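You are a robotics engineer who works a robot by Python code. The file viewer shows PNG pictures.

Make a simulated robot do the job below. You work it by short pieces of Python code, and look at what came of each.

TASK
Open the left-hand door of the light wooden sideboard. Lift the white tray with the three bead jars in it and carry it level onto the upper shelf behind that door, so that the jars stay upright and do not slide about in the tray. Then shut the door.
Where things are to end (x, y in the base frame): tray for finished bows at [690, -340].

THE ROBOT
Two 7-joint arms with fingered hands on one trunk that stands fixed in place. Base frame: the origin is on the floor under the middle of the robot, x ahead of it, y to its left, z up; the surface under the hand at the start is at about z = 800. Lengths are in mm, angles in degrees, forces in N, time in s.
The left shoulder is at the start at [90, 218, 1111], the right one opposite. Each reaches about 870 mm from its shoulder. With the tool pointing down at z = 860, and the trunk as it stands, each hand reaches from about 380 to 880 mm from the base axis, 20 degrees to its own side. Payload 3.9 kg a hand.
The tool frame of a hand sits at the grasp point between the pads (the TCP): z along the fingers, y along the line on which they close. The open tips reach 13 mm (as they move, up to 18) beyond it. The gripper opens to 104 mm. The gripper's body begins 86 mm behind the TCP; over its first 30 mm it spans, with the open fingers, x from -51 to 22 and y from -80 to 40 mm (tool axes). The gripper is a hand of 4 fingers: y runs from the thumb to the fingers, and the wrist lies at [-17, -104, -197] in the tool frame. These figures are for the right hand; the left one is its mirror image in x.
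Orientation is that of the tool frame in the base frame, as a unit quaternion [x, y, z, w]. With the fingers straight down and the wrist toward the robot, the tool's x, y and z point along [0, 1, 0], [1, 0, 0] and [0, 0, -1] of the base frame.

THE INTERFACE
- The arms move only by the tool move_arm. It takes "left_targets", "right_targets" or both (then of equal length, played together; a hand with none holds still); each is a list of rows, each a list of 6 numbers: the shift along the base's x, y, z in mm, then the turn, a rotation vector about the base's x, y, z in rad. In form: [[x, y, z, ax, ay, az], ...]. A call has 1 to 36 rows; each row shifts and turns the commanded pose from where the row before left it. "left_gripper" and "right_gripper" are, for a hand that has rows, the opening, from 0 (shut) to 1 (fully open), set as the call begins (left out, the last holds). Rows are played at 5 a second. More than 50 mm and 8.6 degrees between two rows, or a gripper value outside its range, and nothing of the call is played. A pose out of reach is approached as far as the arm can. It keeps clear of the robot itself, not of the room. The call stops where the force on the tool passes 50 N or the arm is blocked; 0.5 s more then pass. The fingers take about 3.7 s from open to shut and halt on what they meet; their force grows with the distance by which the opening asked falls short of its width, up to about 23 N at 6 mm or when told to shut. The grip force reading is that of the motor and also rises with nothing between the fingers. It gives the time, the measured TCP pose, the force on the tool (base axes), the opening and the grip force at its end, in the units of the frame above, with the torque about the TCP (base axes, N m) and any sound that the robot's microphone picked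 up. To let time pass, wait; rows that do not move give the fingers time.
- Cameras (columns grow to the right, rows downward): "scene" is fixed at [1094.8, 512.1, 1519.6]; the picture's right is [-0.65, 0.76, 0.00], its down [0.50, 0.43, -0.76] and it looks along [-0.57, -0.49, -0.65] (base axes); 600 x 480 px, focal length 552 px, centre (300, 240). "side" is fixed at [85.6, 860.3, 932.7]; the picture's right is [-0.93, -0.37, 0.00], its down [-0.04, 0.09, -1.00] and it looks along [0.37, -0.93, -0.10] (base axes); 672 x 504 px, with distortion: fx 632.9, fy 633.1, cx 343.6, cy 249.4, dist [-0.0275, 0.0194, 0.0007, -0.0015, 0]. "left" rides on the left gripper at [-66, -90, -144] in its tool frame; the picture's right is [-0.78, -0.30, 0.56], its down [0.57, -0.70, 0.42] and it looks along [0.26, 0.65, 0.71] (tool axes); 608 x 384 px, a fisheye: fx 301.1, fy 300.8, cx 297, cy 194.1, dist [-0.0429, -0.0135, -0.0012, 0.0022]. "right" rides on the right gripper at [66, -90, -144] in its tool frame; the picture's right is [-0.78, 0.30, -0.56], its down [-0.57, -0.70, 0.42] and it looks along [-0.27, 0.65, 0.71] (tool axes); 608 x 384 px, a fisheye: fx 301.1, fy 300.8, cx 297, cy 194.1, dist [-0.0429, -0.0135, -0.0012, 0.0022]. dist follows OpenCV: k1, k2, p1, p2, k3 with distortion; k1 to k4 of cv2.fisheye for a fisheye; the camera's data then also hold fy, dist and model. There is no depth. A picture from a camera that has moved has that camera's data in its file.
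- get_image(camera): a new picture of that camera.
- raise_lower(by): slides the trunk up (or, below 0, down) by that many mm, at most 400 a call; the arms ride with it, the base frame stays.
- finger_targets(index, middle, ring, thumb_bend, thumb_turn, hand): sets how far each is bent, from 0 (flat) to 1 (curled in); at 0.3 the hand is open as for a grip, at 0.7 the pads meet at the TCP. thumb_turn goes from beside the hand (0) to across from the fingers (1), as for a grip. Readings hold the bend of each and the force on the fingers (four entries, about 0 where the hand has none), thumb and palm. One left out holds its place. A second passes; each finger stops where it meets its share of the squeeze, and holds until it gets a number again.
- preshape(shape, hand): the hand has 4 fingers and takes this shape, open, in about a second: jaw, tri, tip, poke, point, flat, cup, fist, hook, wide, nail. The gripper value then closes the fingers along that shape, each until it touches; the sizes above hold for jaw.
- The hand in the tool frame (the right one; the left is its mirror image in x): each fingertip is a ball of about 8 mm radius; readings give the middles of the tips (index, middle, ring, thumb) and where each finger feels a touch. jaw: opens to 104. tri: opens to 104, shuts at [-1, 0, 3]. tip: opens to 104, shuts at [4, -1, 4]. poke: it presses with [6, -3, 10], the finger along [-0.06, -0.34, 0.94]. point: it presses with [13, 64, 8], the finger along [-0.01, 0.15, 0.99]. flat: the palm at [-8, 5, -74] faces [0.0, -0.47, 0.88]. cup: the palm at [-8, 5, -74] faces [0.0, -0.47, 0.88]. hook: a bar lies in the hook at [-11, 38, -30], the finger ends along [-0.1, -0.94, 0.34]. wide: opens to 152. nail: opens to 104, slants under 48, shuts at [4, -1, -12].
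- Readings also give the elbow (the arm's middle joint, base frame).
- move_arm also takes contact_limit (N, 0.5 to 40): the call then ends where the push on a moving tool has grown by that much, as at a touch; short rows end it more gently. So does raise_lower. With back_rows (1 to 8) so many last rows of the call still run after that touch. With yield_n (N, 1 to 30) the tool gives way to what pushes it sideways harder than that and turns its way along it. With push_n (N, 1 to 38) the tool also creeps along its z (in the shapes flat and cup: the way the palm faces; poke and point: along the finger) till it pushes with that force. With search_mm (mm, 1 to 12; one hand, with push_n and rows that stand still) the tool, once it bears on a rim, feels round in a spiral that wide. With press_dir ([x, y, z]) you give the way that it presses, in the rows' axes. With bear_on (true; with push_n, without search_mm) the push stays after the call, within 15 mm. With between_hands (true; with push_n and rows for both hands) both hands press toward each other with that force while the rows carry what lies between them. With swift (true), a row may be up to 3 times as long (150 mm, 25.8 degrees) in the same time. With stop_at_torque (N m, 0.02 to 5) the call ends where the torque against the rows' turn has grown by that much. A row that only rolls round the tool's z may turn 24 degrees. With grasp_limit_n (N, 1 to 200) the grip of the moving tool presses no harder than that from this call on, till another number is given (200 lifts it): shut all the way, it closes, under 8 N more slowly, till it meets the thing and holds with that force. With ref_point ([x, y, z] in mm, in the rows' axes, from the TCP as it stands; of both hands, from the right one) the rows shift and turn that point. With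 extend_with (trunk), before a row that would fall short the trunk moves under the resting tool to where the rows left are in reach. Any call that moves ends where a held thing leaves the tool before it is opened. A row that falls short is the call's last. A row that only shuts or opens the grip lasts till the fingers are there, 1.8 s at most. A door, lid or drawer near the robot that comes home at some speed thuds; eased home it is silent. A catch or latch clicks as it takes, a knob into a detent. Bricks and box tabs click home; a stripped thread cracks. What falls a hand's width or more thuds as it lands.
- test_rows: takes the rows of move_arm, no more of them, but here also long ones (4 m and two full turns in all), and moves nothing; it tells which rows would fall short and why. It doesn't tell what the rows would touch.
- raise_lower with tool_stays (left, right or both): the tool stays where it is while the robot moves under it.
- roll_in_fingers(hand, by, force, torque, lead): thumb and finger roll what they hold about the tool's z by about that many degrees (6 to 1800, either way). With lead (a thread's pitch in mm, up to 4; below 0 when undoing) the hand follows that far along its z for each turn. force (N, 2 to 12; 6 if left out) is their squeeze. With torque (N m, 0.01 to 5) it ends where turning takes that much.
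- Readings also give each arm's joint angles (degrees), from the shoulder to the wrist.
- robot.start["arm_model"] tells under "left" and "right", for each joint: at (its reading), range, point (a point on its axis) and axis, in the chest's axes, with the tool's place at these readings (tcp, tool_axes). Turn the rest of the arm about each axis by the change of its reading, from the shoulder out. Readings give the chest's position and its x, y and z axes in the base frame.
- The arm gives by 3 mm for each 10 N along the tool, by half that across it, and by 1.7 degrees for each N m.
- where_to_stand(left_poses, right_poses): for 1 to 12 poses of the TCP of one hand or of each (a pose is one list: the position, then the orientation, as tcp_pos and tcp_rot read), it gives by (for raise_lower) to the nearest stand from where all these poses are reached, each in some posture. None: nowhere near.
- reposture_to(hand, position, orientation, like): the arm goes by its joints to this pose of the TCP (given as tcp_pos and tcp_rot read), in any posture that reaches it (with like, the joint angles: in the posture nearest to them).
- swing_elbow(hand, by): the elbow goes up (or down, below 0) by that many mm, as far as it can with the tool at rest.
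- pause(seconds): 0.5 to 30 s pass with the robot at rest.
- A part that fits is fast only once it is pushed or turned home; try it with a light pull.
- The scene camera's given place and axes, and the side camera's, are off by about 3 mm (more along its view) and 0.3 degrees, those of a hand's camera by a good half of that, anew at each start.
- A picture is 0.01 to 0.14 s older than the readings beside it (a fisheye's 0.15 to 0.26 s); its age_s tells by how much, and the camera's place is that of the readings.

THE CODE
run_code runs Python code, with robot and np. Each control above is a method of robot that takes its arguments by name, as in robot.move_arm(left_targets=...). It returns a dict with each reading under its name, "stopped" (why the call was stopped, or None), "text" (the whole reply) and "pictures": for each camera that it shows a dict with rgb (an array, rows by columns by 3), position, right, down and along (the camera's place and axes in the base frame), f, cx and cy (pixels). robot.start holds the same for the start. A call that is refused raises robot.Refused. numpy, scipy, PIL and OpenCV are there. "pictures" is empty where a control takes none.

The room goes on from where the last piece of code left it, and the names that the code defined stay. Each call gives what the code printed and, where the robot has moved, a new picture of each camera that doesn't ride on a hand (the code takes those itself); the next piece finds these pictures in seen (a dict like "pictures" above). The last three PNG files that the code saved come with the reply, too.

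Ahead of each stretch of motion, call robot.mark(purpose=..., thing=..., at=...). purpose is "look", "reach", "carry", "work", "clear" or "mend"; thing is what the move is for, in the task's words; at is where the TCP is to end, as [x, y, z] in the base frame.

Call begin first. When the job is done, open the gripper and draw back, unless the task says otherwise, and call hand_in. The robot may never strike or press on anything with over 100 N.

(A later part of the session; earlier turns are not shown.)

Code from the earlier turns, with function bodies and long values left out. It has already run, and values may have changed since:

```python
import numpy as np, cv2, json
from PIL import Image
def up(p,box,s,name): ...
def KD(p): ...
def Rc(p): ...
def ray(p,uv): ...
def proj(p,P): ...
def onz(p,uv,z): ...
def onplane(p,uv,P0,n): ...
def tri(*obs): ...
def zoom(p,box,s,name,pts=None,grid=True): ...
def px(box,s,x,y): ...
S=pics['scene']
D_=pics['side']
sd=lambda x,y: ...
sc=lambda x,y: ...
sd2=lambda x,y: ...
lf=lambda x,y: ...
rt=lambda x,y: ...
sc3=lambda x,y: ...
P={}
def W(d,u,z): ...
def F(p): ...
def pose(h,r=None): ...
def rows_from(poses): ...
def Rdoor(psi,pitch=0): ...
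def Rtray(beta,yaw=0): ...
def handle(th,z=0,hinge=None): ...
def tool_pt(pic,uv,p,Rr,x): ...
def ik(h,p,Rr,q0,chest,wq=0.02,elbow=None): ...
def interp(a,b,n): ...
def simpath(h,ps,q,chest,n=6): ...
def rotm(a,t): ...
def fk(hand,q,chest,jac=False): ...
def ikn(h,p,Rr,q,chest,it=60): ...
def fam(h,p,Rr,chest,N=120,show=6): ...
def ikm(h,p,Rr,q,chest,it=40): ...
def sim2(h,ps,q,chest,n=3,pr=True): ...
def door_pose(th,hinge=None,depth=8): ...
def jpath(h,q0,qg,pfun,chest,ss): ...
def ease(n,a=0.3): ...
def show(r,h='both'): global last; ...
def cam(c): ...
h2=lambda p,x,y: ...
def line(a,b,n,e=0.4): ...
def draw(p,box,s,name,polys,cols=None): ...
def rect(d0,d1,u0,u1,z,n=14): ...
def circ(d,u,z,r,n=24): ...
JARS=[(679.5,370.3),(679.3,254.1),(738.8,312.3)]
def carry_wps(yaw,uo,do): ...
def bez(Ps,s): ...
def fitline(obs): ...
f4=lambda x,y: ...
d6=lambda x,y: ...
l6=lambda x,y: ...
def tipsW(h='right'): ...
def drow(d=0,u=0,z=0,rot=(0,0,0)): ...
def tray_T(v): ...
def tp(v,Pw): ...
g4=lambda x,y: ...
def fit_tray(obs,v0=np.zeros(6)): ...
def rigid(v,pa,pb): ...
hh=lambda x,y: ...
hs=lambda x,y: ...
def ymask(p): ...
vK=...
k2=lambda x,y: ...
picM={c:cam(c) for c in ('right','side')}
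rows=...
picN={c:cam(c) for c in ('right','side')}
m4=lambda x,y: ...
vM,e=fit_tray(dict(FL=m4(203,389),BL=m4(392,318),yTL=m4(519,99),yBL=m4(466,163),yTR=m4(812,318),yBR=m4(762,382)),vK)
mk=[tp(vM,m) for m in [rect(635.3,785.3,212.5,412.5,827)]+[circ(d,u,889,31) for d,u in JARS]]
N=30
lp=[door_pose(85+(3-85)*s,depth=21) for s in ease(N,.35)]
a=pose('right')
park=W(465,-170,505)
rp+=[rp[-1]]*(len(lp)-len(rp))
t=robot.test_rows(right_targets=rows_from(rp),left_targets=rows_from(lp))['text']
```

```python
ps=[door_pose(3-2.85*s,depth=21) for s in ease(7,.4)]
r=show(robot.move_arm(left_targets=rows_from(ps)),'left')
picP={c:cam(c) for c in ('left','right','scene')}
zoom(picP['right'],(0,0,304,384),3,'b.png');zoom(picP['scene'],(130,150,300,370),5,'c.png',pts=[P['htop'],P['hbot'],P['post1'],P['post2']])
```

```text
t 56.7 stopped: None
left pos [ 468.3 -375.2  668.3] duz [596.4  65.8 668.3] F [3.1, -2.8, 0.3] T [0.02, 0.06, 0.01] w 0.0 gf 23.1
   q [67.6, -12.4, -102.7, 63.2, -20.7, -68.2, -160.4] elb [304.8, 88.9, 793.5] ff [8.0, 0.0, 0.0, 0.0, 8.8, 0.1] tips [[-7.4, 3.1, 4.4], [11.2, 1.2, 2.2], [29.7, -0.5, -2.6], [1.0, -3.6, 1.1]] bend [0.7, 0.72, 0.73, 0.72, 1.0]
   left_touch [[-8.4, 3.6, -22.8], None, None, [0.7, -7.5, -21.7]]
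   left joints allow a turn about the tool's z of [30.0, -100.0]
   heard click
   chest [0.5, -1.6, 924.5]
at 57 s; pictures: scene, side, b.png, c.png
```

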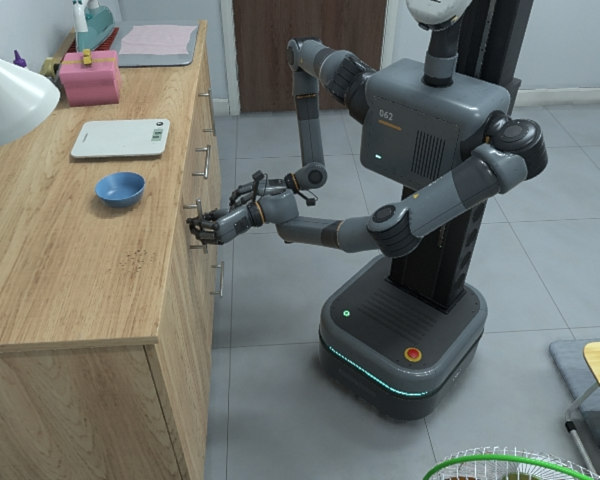

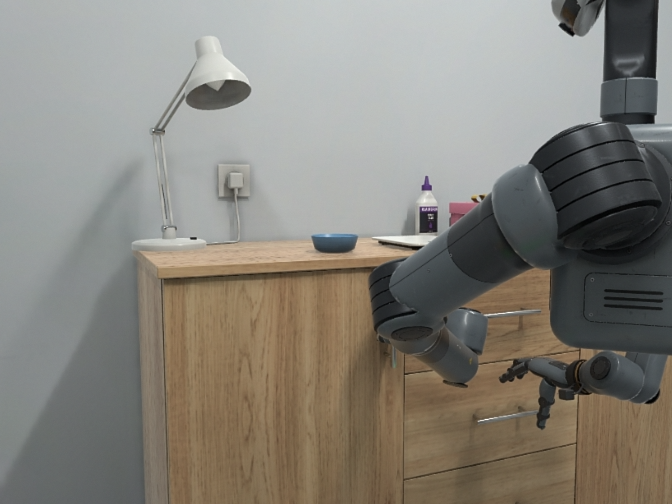

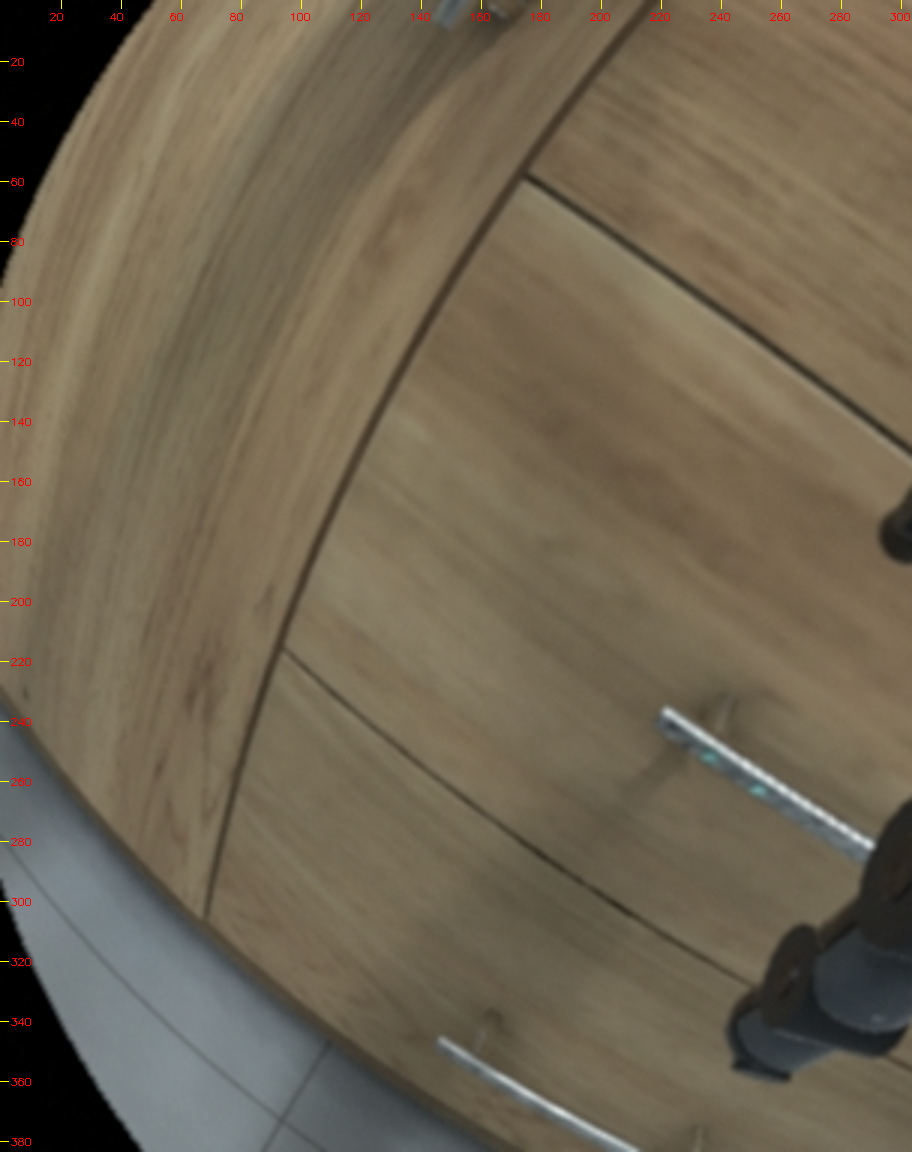

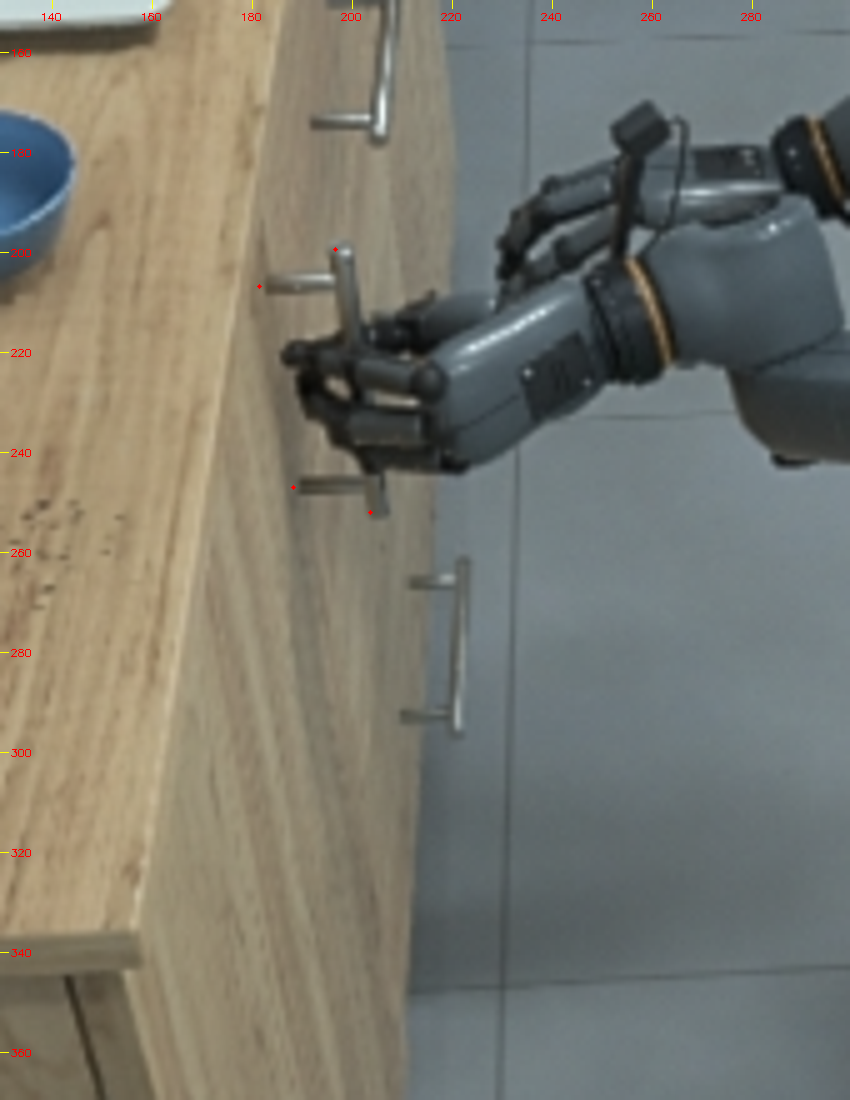

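```python
a=pose('left'); zt=a[1].apply([0,0,1]); end=a[0]-zt*130+W(0,70,0)
robot.mark(purpose='clear',thing='handle of the left-hand door',at=[float(v) for v in end])
back=np.cumsum([0,0,0,0,2,3,6,9,12,14,15,15,15,13,11,8,5,2])
ps=[(a[0]-zt*b+W(0,70*max(0,(b-45)/85)**2,0),a[1]) for b in back]
t=robot.test_rows(left_targets=rows_from(ps))['text']; print(t)
if t.startswith('every'):
    r=show(robot.move_arm(left_targets=rows_from(ps),left_gripper=1.0))
    picQ={c:cam(c) for c in ('left','right','scene','side')}
    zoom(picQ['left'],(0,0,608,384),2,'a.png');zoom(picQ['scene'],(60,150,300,370),5,'b.png',pts=[P['htop'],P['hbot'],P['post1'],P['post2'],P['bowl']])
    d=np.abs(picQ['scene']['rgb'].astype(int)-S['rgb']).sum(2); d2=np.abs(picQ['side']['rgb'].astype(int)-D_['rgb']).sum(2)
    Image.fromarray(np.clip(np.hstack([d,d2[:480]])*2,0,255).astype(np.uint8)).save('c.png')
```

```text
every row is in reach
left fingertips at the last pose, as now bent (base frame): [[468.0, -212.0, 699.0], [465.0, -209.0, 681.0], [460.0, -203.0, 664.0], [460.0, -211.0, 691.0]]
t 62.8 stopped: None
left pos [ 464.7 -208.4  693.5] duz [476.  181.2 693.5] F [0.1, 0.9, -0.6] T [-0.02, 0.01, 0.03] w 103.7 gf 0.0
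   q [74.1, 20.2, -110.1, 104.8, -24.4, -79.3, -155.4] elb [365.6, 233.5, 850.1] ff [0.1, 0.0, 0.1, 0.1, 0.0, 0.0] tips [[-11.6, 57.9, 3.5], [10.0, 60.0, 4.4], [35.1, 60.0, 0.0], [-0.7, -60.3, 0.8]] bend [0.3, 0.3, 0.3, 0.3, 0.98]
right pos [ 207.9 -449.4  504.4] duz [ 464.8 -170.8  504.4] F [-0.1, 0.0, -0.1] T [0.02, -0.02, -0.03] w 95.1 gf 0.0
   q [-57.2, 74.7, -32.6, 115.4, -68.8, -76.1, 153.1] elb [-75.8, -474.6, 896.1] ff [0.1, 0.1, 0.0, 0.0, 0.0, 0.0] tips [[11.5, 58.7, 3.4], [-10.7, 60.9, 4.1], [-36.0, 59.7, -0.3], [-0.2, -60.0, 1.0]] bend [0.31, 0.3, 0.3, 0.34, 0.98]
   left joints allow a turn about the tool's z of [80.0, -340.0]
   chest [0.4, -1.3, 924.1]
at 63 s; pictures: scene, side, a.png, b.png, c.png
```

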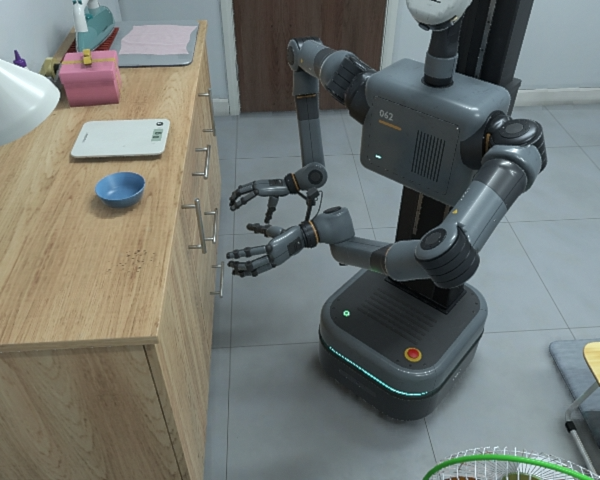

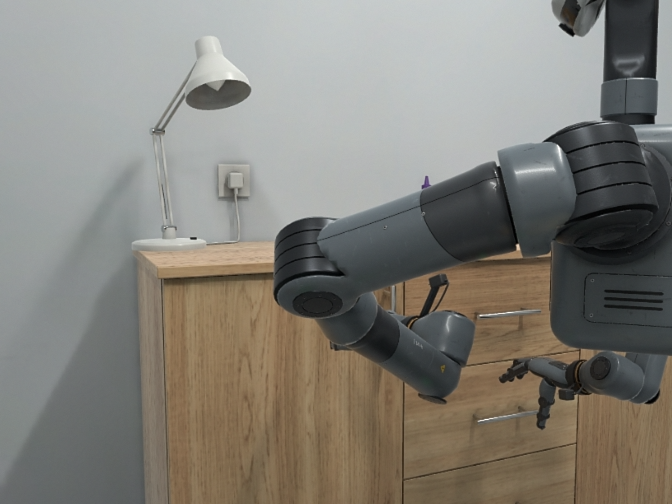

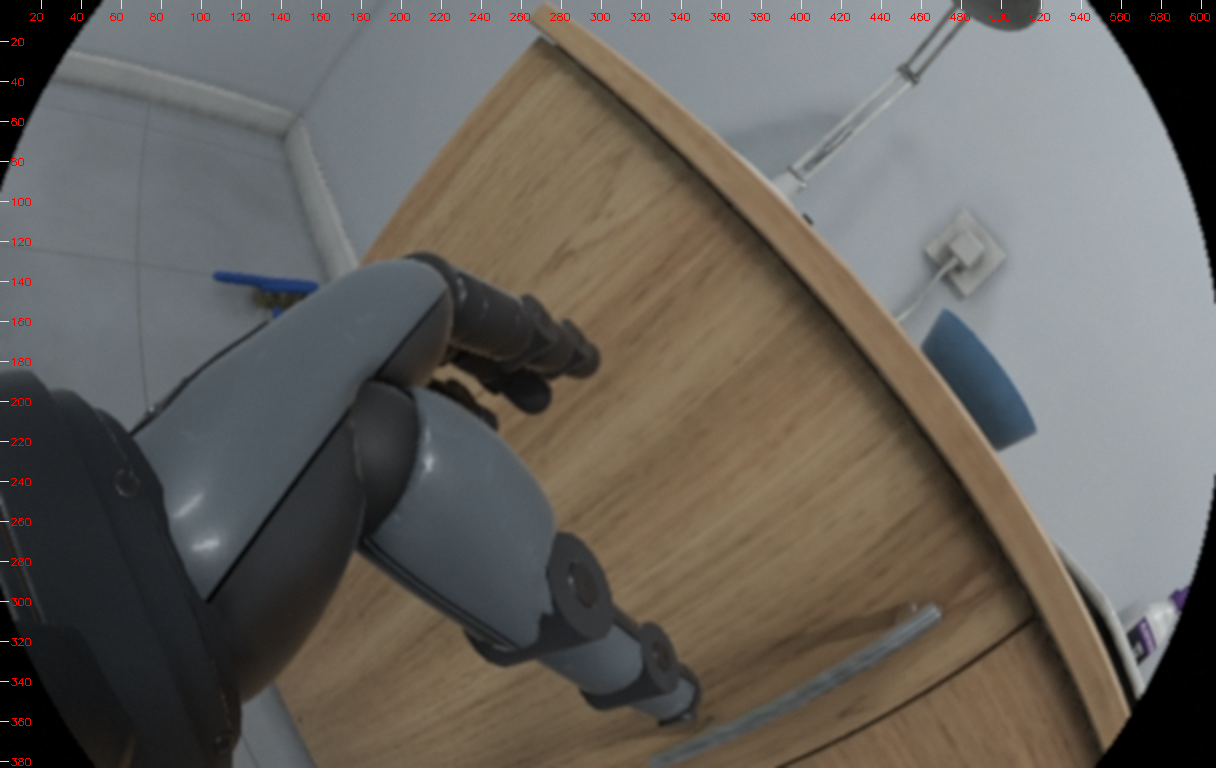

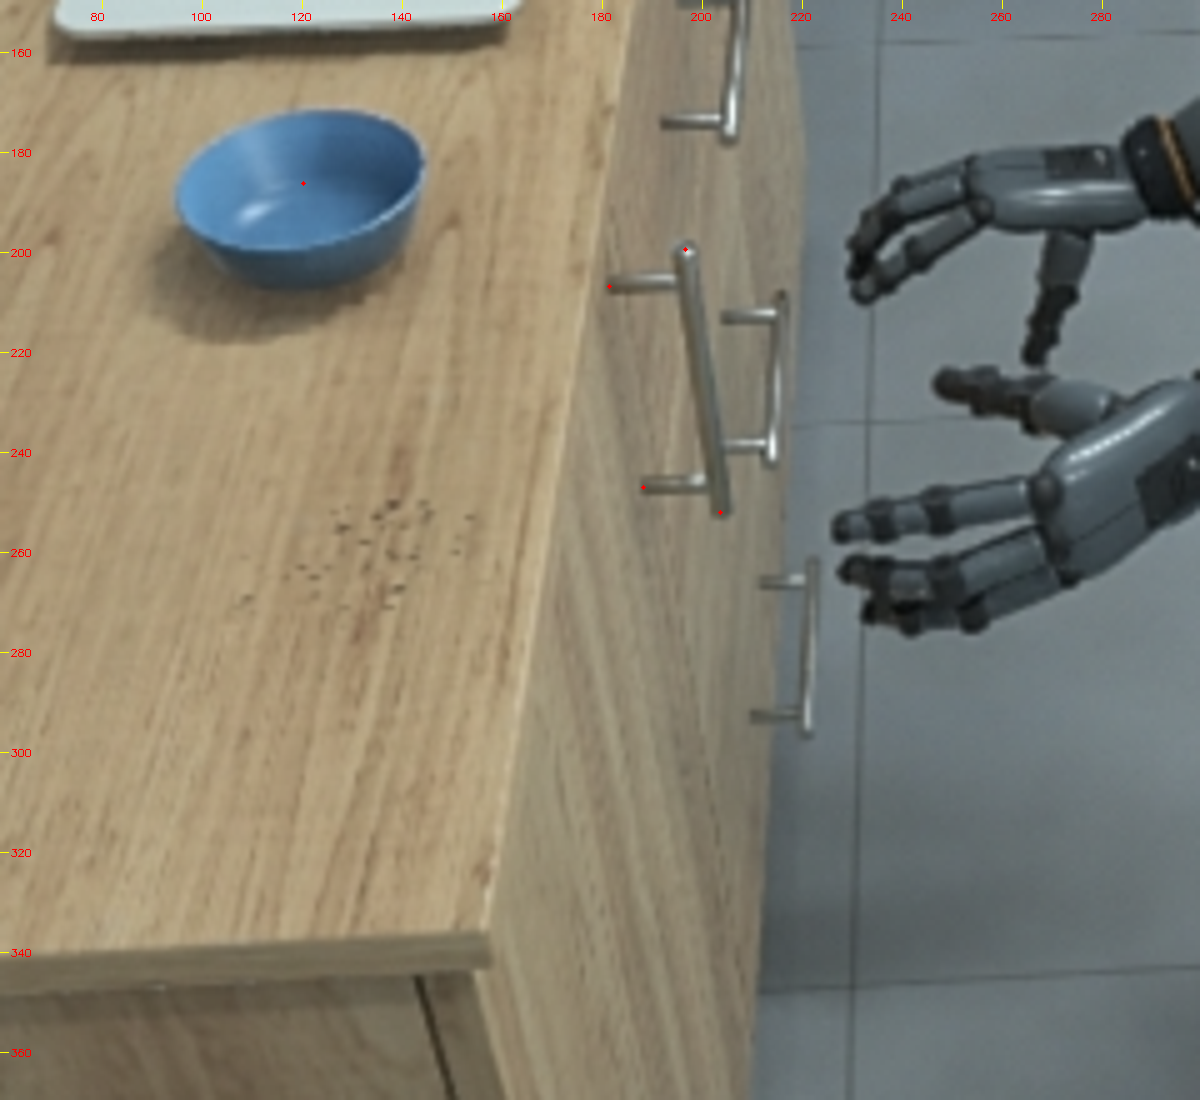

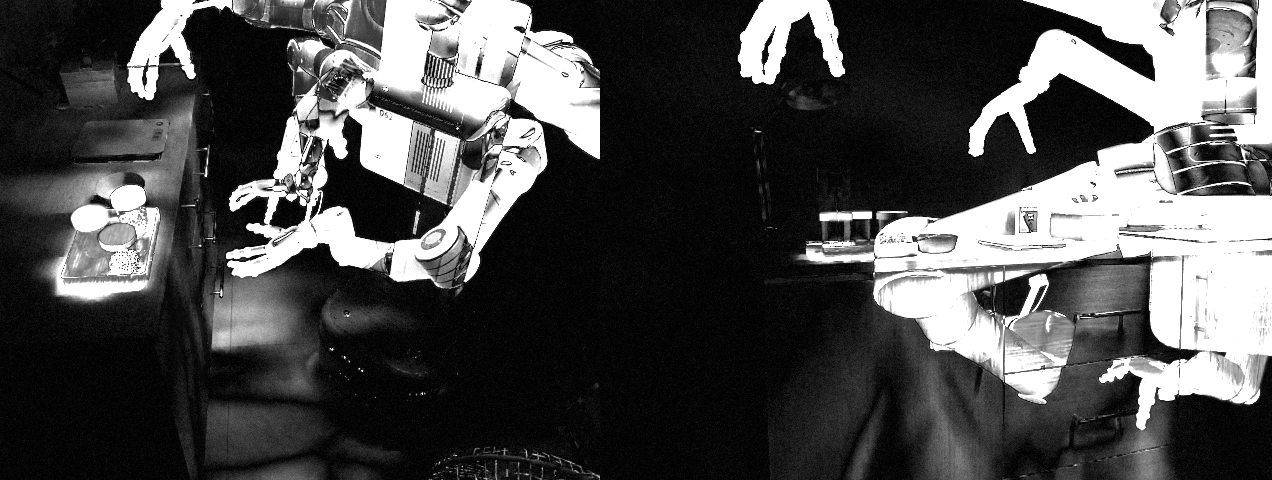

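Request:
hand_in()

```text
Handed in.
```

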